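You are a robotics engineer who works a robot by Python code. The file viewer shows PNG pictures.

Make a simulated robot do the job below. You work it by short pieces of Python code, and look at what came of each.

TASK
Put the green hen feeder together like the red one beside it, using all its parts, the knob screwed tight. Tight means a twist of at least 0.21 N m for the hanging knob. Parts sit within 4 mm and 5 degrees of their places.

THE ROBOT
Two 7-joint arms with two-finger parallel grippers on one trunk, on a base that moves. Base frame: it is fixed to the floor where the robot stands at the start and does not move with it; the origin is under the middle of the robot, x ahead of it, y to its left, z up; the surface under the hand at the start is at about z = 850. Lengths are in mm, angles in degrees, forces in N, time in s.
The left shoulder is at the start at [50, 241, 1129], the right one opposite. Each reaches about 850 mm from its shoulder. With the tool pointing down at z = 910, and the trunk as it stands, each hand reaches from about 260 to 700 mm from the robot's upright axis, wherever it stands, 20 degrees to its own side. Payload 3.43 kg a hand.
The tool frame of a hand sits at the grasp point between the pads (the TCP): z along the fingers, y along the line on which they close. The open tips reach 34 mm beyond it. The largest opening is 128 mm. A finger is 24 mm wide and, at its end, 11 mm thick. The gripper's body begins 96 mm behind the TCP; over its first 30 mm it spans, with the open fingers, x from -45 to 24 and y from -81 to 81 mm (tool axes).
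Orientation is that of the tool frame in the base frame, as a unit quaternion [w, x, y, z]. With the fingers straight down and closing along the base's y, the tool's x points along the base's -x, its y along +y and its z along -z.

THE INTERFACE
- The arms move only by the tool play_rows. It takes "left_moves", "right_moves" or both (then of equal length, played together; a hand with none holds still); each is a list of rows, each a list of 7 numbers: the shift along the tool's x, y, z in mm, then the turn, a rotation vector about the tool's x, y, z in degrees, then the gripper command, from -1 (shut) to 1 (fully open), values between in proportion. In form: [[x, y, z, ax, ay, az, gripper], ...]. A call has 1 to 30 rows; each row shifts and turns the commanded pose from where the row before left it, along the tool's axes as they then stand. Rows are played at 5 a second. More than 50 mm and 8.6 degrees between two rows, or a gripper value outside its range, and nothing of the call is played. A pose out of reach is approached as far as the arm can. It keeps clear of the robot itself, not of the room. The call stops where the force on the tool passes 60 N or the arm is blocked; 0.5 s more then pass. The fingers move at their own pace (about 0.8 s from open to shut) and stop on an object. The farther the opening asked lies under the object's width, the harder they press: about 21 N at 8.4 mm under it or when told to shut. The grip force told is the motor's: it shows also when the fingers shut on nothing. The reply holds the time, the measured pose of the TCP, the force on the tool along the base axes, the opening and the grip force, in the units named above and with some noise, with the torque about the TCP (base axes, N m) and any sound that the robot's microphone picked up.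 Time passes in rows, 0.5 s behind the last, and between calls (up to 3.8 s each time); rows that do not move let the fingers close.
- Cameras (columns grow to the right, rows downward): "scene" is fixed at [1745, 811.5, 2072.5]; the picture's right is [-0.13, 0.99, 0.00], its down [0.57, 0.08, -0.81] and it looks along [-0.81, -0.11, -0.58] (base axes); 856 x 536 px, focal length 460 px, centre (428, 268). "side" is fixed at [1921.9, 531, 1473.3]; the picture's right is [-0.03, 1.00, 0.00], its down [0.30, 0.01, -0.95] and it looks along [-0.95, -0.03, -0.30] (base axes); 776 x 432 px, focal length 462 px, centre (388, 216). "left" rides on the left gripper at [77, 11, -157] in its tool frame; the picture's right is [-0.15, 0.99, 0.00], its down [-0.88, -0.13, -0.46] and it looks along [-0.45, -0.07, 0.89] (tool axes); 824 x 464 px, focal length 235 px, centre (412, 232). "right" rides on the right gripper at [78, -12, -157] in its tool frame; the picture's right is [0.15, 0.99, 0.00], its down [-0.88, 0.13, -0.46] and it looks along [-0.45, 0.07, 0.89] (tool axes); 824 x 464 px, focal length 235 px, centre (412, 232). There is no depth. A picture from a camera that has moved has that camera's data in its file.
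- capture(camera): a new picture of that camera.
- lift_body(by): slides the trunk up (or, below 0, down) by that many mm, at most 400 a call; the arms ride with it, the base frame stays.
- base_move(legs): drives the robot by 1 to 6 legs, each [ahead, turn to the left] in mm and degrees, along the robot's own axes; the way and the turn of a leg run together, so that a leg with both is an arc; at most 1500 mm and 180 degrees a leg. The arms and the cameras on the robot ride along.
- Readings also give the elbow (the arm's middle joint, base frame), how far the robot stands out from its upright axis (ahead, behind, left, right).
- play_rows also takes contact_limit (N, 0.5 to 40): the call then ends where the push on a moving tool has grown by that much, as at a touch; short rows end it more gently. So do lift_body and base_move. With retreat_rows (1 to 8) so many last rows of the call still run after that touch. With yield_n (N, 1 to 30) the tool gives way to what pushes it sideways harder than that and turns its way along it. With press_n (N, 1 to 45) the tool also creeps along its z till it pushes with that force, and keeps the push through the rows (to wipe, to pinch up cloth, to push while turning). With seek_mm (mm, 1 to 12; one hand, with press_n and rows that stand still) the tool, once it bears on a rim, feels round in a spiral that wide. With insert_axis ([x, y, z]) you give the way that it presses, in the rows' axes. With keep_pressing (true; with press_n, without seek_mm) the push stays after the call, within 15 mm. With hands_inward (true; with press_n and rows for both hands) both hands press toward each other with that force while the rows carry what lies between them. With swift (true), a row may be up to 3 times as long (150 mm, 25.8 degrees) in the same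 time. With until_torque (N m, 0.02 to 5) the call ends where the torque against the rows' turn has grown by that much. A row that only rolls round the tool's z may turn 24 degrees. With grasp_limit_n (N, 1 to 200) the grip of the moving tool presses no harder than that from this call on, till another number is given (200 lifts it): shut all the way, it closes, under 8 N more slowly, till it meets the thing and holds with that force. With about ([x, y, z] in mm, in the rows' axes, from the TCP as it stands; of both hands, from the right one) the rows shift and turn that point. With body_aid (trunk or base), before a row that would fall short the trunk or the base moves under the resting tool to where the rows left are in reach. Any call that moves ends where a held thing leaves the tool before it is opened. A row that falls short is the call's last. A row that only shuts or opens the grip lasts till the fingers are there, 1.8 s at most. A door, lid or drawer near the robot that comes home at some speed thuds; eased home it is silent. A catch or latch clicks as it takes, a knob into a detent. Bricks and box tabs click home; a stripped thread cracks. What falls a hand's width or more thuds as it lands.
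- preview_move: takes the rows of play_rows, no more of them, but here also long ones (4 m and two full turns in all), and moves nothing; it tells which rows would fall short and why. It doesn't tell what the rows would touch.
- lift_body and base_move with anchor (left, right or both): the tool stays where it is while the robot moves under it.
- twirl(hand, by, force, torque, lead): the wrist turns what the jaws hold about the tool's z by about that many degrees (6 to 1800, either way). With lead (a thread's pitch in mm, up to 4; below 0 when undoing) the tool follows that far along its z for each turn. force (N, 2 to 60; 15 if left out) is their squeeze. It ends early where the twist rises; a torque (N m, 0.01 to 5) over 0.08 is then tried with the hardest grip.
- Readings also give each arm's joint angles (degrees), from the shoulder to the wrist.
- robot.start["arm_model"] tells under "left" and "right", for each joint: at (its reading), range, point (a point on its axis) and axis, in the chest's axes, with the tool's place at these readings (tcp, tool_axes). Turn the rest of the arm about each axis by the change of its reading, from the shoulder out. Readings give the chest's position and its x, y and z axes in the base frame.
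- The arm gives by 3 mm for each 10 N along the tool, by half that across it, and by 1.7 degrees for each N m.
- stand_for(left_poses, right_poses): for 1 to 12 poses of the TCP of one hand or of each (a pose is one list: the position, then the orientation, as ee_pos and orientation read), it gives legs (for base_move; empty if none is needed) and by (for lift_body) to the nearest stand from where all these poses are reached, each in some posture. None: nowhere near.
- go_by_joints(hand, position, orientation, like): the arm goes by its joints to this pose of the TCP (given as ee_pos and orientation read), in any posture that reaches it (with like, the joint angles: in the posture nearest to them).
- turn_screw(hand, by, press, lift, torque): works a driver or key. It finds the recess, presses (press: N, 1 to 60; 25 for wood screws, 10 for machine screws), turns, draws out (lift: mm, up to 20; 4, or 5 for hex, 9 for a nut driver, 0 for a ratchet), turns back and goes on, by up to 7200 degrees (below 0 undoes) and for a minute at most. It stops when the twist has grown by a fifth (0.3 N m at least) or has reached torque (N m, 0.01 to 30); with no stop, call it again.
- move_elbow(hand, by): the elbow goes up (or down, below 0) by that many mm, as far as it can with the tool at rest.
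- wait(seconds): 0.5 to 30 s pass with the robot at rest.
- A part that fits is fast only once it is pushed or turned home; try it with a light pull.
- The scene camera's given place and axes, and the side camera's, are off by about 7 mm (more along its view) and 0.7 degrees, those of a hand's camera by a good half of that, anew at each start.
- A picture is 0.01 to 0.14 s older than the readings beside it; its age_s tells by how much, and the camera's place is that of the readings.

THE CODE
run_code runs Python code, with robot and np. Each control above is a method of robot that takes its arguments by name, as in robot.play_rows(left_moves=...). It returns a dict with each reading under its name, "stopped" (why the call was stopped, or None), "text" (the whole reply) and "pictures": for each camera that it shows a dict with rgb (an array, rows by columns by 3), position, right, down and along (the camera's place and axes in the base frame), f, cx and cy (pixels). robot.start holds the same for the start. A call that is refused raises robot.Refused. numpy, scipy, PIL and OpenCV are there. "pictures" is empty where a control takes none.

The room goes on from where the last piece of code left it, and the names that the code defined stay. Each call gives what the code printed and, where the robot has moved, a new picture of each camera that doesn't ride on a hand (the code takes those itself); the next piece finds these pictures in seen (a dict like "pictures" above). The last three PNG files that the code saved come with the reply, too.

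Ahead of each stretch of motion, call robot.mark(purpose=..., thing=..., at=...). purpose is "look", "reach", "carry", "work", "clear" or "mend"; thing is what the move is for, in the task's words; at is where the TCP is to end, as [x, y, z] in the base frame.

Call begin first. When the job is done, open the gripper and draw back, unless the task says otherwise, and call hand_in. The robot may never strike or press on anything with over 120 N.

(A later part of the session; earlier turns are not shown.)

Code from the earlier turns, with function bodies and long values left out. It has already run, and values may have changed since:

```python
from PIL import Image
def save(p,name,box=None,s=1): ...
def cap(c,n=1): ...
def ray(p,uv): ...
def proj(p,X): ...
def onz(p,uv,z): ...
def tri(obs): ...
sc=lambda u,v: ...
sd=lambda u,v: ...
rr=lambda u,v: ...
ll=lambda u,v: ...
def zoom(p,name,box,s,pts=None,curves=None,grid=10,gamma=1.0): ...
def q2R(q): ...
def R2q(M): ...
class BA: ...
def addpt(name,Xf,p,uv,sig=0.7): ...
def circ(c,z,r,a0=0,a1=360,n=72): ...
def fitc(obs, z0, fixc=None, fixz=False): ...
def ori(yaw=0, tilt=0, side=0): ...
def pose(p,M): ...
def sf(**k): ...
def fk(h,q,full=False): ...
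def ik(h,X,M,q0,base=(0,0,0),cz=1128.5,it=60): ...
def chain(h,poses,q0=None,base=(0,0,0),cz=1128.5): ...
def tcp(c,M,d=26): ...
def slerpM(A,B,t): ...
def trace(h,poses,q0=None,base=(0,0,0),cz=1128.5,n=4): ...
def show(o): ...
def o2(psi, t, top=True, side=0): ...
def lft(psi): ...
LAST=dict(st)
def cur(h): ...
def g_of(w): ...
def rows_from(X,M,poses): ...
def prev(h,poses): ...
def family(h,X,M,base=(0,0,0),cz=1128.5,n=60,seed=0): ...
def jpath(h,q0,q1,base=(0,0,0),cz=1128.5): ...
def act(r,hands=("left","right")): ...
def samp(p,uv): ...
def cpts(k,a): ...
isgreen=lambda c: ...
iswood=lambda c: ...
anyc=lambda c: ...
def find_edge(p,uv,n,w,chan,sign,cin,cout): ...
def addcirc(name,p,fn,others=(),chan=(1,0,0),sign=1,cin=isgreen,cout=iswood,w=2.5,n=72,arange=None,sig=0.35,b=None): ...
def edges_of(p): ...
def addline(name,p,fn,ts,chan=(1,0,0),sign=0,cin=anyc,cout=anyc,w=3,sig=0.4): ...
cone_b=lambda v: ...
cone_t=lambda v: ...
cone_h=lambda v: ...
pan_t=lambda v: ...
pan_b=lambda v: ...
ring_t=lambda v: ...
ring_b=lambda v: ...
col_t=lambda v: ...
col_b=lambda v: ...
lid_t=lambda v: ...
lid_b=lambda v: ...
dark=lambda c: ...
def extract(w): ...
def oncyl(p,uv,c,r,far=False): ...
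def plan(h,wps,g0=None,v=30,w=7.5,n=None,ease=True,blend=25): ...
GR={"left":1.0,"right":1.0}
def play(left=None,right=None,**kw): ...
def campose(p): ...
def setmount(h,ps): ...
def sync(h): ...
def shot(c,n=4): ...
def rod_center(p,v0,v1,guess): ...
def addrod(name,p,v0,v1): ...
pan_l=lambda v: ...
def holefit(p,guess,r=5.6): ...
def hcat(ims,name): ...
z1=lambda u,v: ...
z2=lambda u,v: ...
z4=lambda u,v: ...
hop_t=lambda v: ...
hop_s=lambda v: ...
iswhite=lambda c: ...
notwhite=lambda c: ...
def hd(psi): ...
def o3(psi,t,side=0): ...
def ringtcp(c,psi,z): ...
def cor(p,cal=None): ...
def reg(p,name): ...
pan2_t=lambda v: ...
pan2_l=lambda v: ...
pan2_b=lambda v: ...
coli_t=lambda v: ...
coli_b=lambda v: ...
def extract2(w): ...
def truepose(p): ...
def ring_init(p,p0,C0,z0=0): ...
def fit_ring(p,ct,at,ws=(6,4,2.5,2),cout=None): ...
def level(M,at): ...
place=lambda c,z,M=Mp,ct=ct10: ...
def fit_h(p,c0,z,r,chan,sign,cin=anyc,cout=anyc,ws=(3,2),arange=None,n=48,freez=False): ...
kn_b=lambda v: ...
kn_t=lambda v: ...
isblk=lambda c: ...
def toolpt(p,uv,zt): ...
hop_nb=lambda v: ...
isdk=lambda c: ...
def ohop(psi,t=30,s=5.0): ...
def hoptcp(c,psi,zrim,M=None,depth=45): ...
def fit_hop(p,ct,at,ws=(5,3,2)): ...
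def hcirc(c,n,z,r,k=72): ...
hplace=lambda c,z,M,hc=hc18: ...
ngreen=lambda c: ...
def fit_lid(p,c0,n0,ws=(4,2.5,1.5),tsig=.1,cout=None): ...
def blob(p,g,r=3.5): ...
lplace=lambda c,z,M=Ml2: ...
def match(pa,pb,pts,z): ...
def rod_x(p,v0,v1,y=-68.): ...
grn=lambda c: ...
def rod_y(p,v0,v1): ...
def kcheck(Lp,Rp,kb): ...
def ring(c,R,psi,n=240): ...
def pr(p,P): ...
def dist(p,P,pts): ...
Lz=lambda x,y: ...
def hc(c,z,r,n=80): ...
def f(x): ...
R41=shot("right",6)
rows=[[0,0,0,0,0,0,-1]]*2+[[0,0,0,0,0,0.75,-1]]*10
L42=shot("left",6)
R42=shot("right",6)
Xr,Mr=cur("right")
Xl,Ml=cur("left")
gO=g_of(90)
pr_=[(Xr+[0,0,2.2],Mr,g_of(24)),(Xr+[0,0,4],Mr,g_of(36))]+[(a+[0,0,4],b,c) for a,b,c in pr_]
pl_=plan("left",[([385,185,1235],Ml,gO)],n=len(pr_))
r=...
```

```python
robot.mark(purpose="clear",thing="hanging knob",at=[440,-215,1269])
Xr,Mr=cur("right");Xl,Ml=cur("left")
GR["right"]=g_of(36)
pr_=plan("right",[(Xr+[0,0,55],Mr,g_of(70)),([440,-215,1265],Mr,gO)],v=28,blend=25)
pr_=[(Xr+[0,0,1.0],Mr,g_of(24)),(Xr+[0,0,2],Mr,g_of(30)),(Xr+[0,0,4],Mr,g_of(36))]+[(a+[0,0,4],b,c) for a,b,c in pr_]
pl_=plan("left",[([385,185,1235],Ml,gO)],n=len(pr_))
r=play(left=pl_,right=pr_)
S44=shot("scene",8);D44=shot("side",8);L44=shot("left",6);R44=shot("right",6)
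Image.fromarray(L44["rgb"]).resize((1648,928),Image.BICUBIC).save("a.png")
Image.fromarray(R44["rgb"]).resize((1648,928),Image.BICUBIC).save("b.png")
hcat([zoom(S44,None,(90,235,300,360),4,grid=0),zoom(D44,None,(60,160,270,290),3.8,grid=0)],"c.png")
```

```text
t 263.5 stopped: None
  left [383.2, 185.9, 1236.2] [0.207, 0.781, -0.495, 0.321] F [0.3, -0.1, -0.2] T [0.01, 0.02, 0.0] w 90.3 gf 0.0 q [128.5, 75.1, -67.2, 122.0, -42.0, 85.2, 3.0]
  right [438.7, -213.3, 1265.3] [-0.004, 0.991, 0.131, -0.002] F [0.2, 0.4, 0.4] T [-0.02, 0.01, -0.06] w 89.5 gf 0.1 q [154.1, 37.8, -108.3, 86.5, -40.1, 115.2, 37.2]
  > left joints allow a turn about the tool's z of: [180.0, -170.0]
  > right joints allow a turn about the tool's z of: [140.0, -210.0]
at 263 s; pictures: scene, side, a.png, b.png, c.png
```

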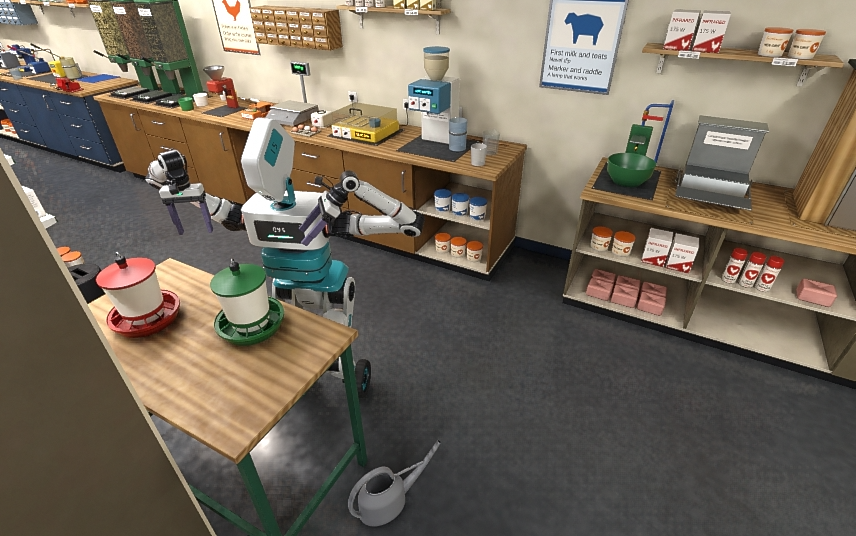

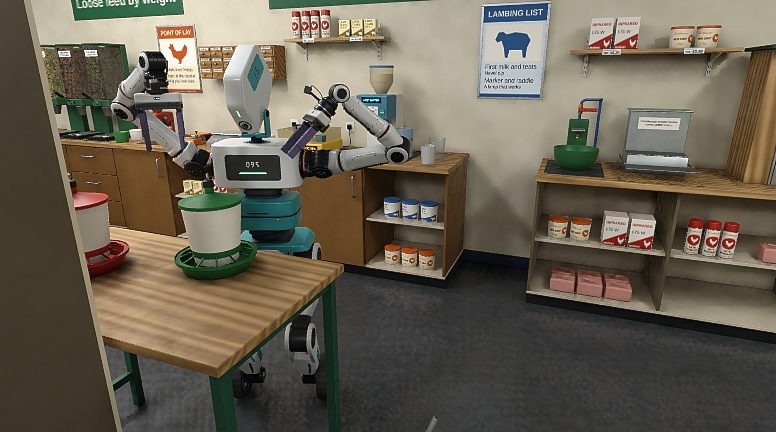

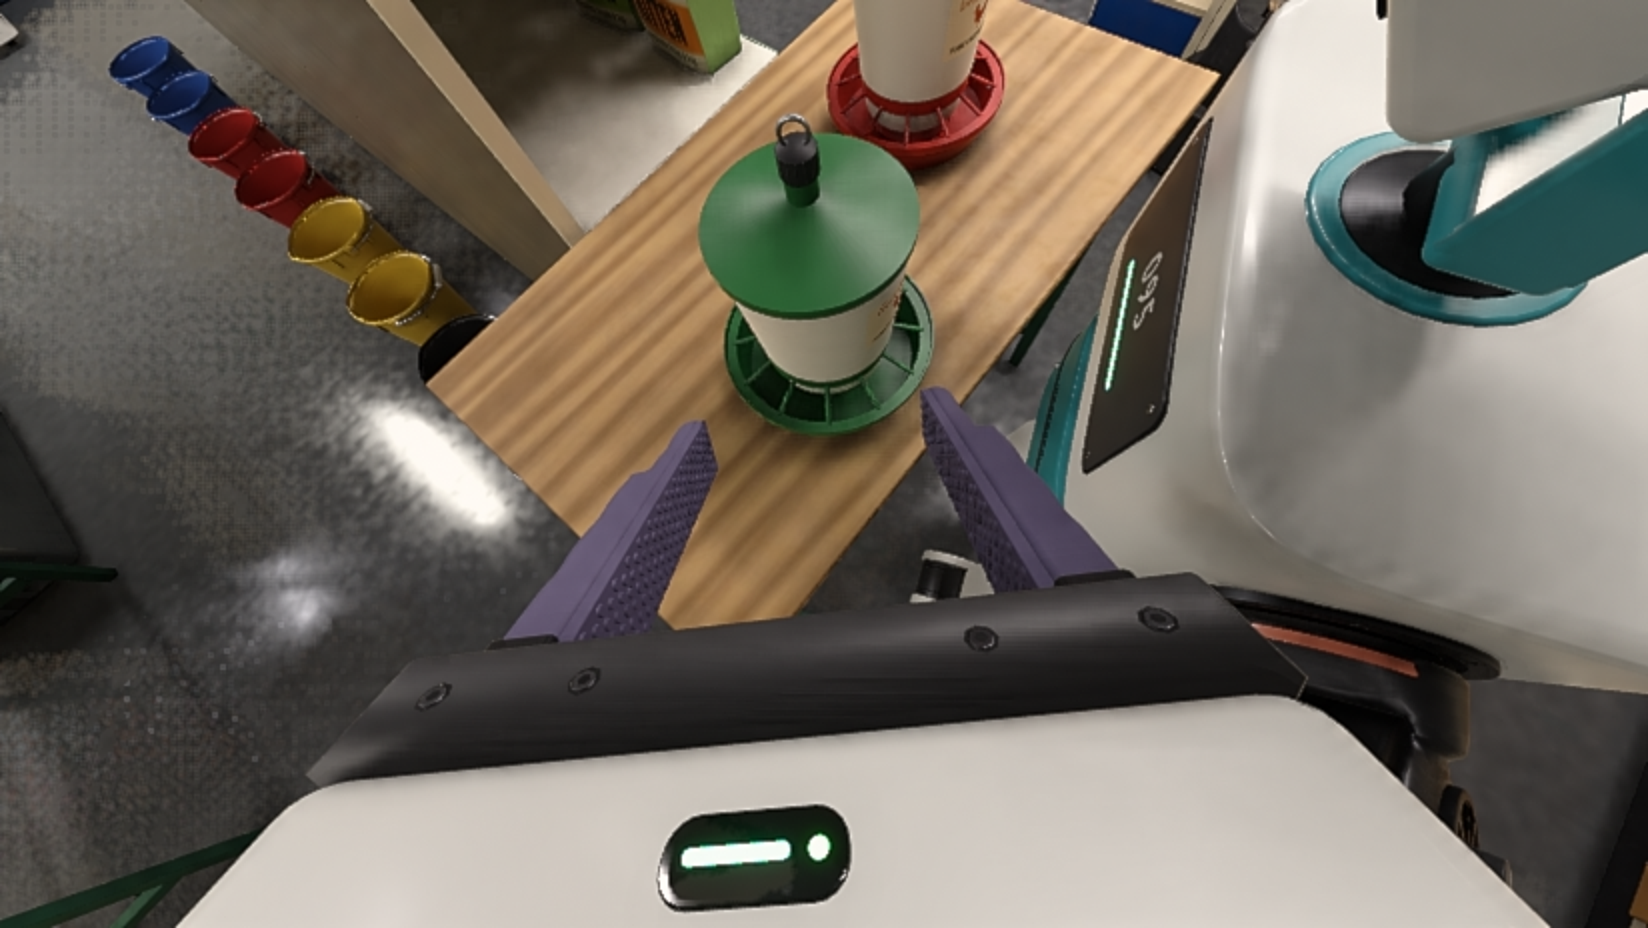

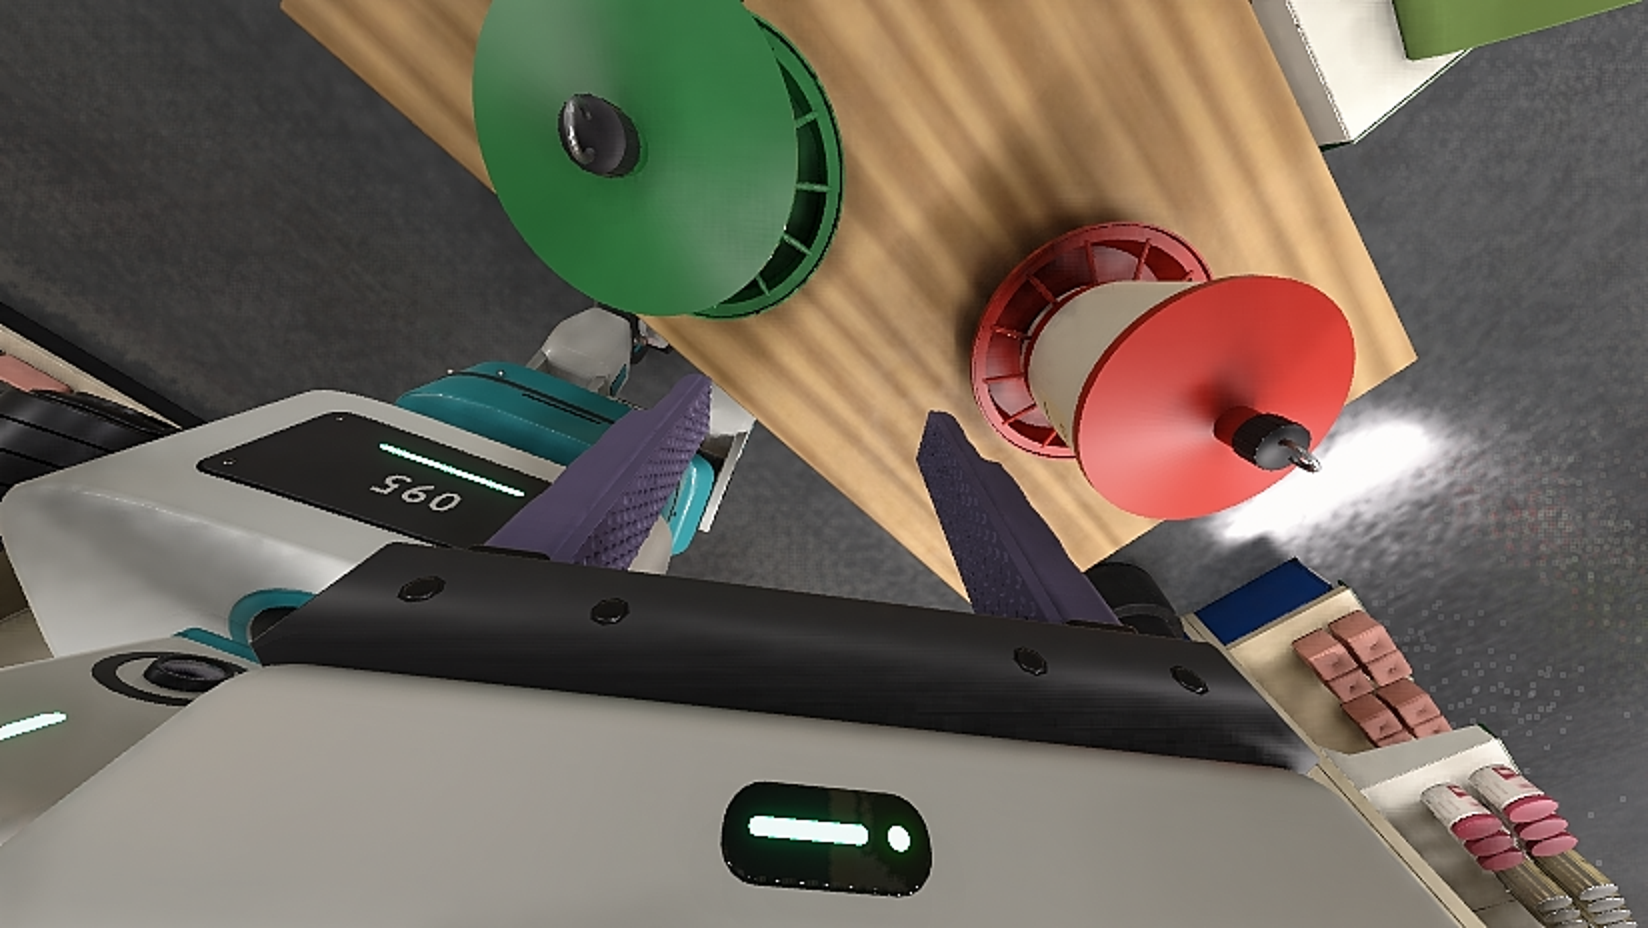

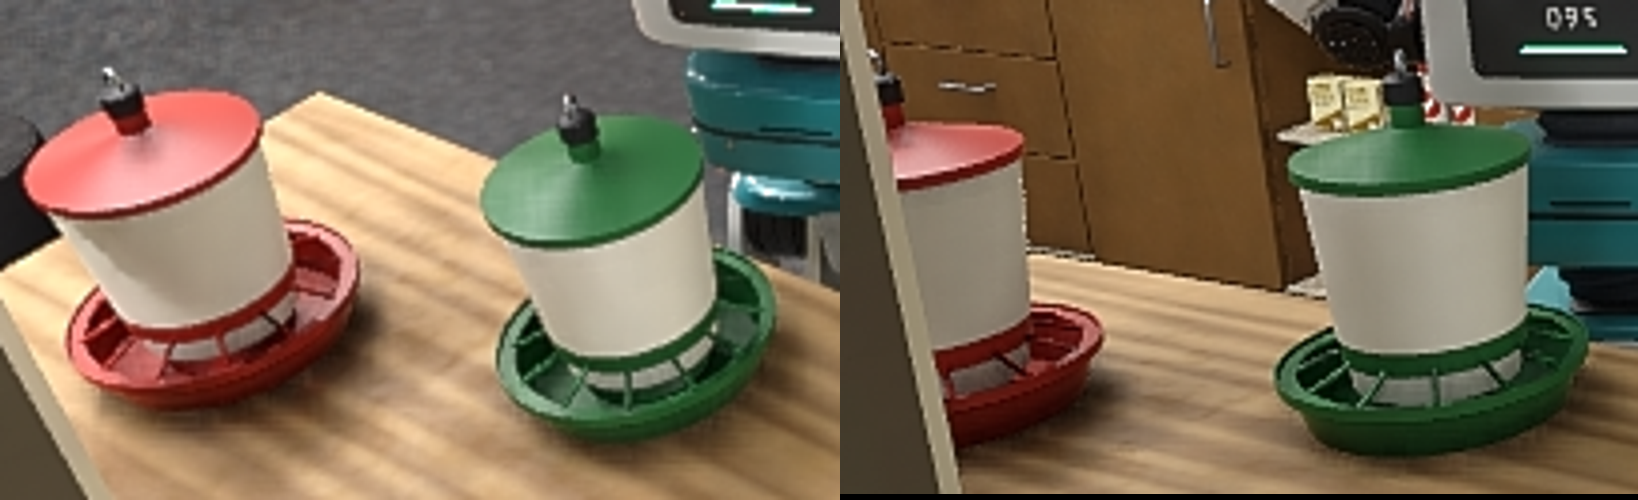

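```python
rings=[(901,130),(1081,96.3),(1124,16),(1143,16)]
def model(c): return [hc(c,z,r,70 if r>50 else 20) for z,r in rings]
ims=[]
for p in (S44,):
    for nm,c0 in (("red",(507,-500)),("green",(495.7,-67.6))):
        u=np.array(proj(p,np.r_[c0,1000])).ravel()
        ims.append(zoom(p,None,(int(u[0]-45),int(u[1]-48),int(u[0]+45),int(u[1]+52)),8.5,grid=0,gamma=0.8,curves=[pr(p,m) for m in model(c0)]))
hcat(ims,"a.png")
ims=[]
for nm,c0 in (("red",(507,-500)),("green",(495.7,-67.6))):
    u=np.array(proj(D44,np.r_[c0,1135])).ravel()
    ims.append(zoom(D44,None,(int(u[0]-18),int(u[1]-16),int(u[0]+18),int(u[1]+20)),16,grid=0,gamma=0.7,pts=pr(D44,[np.r_[c0,z] for z in (1124,1143,1169)])))
hcat(ims,"b.png")
zoom(L44,"c.png",(335,45,485,230),5,grid=0,gamma=0.65)
```

```text
at 263 s; pictures: a.png, b.png, c.png
```

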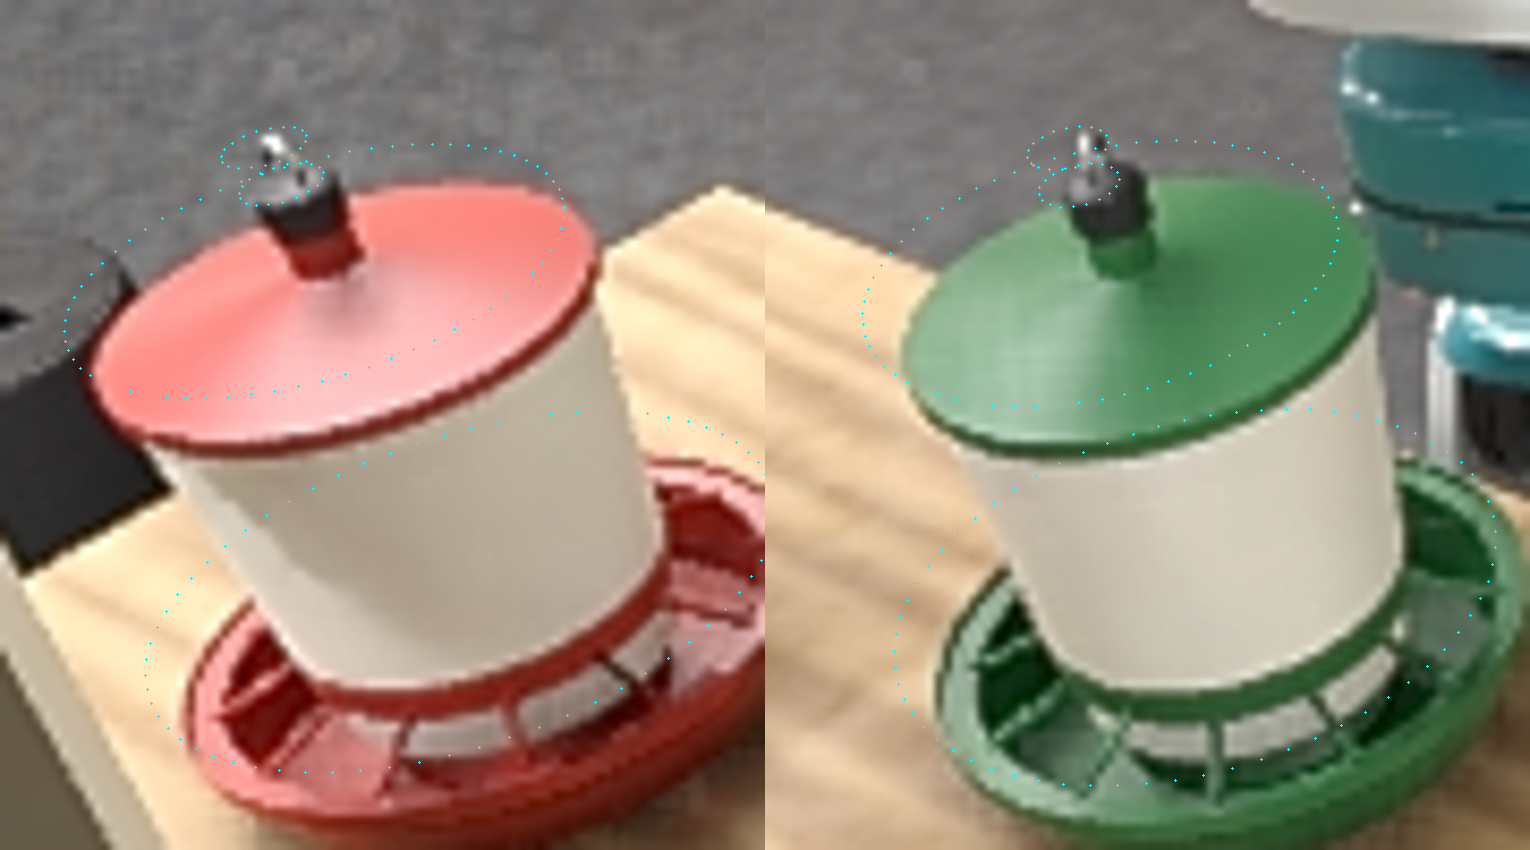

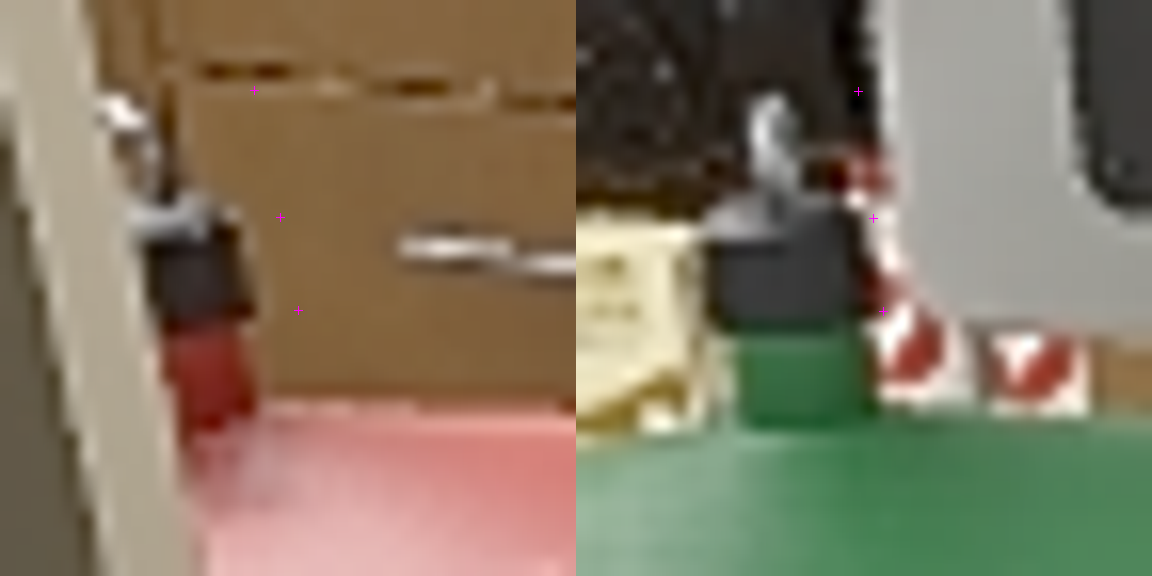

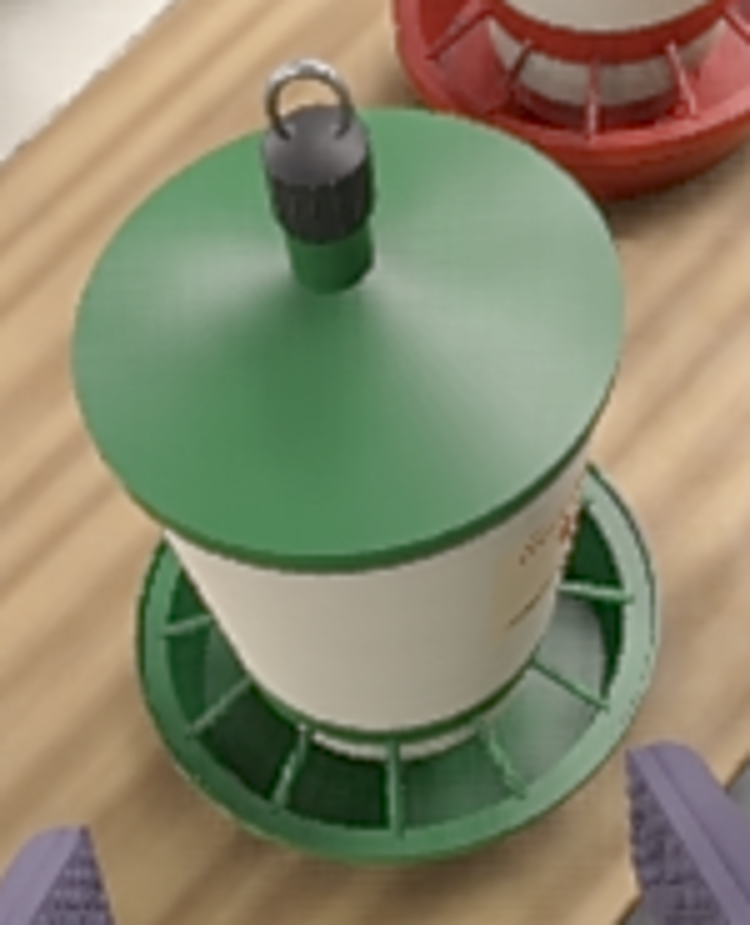

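Request:
hand_in()

```text
Handed in.
```

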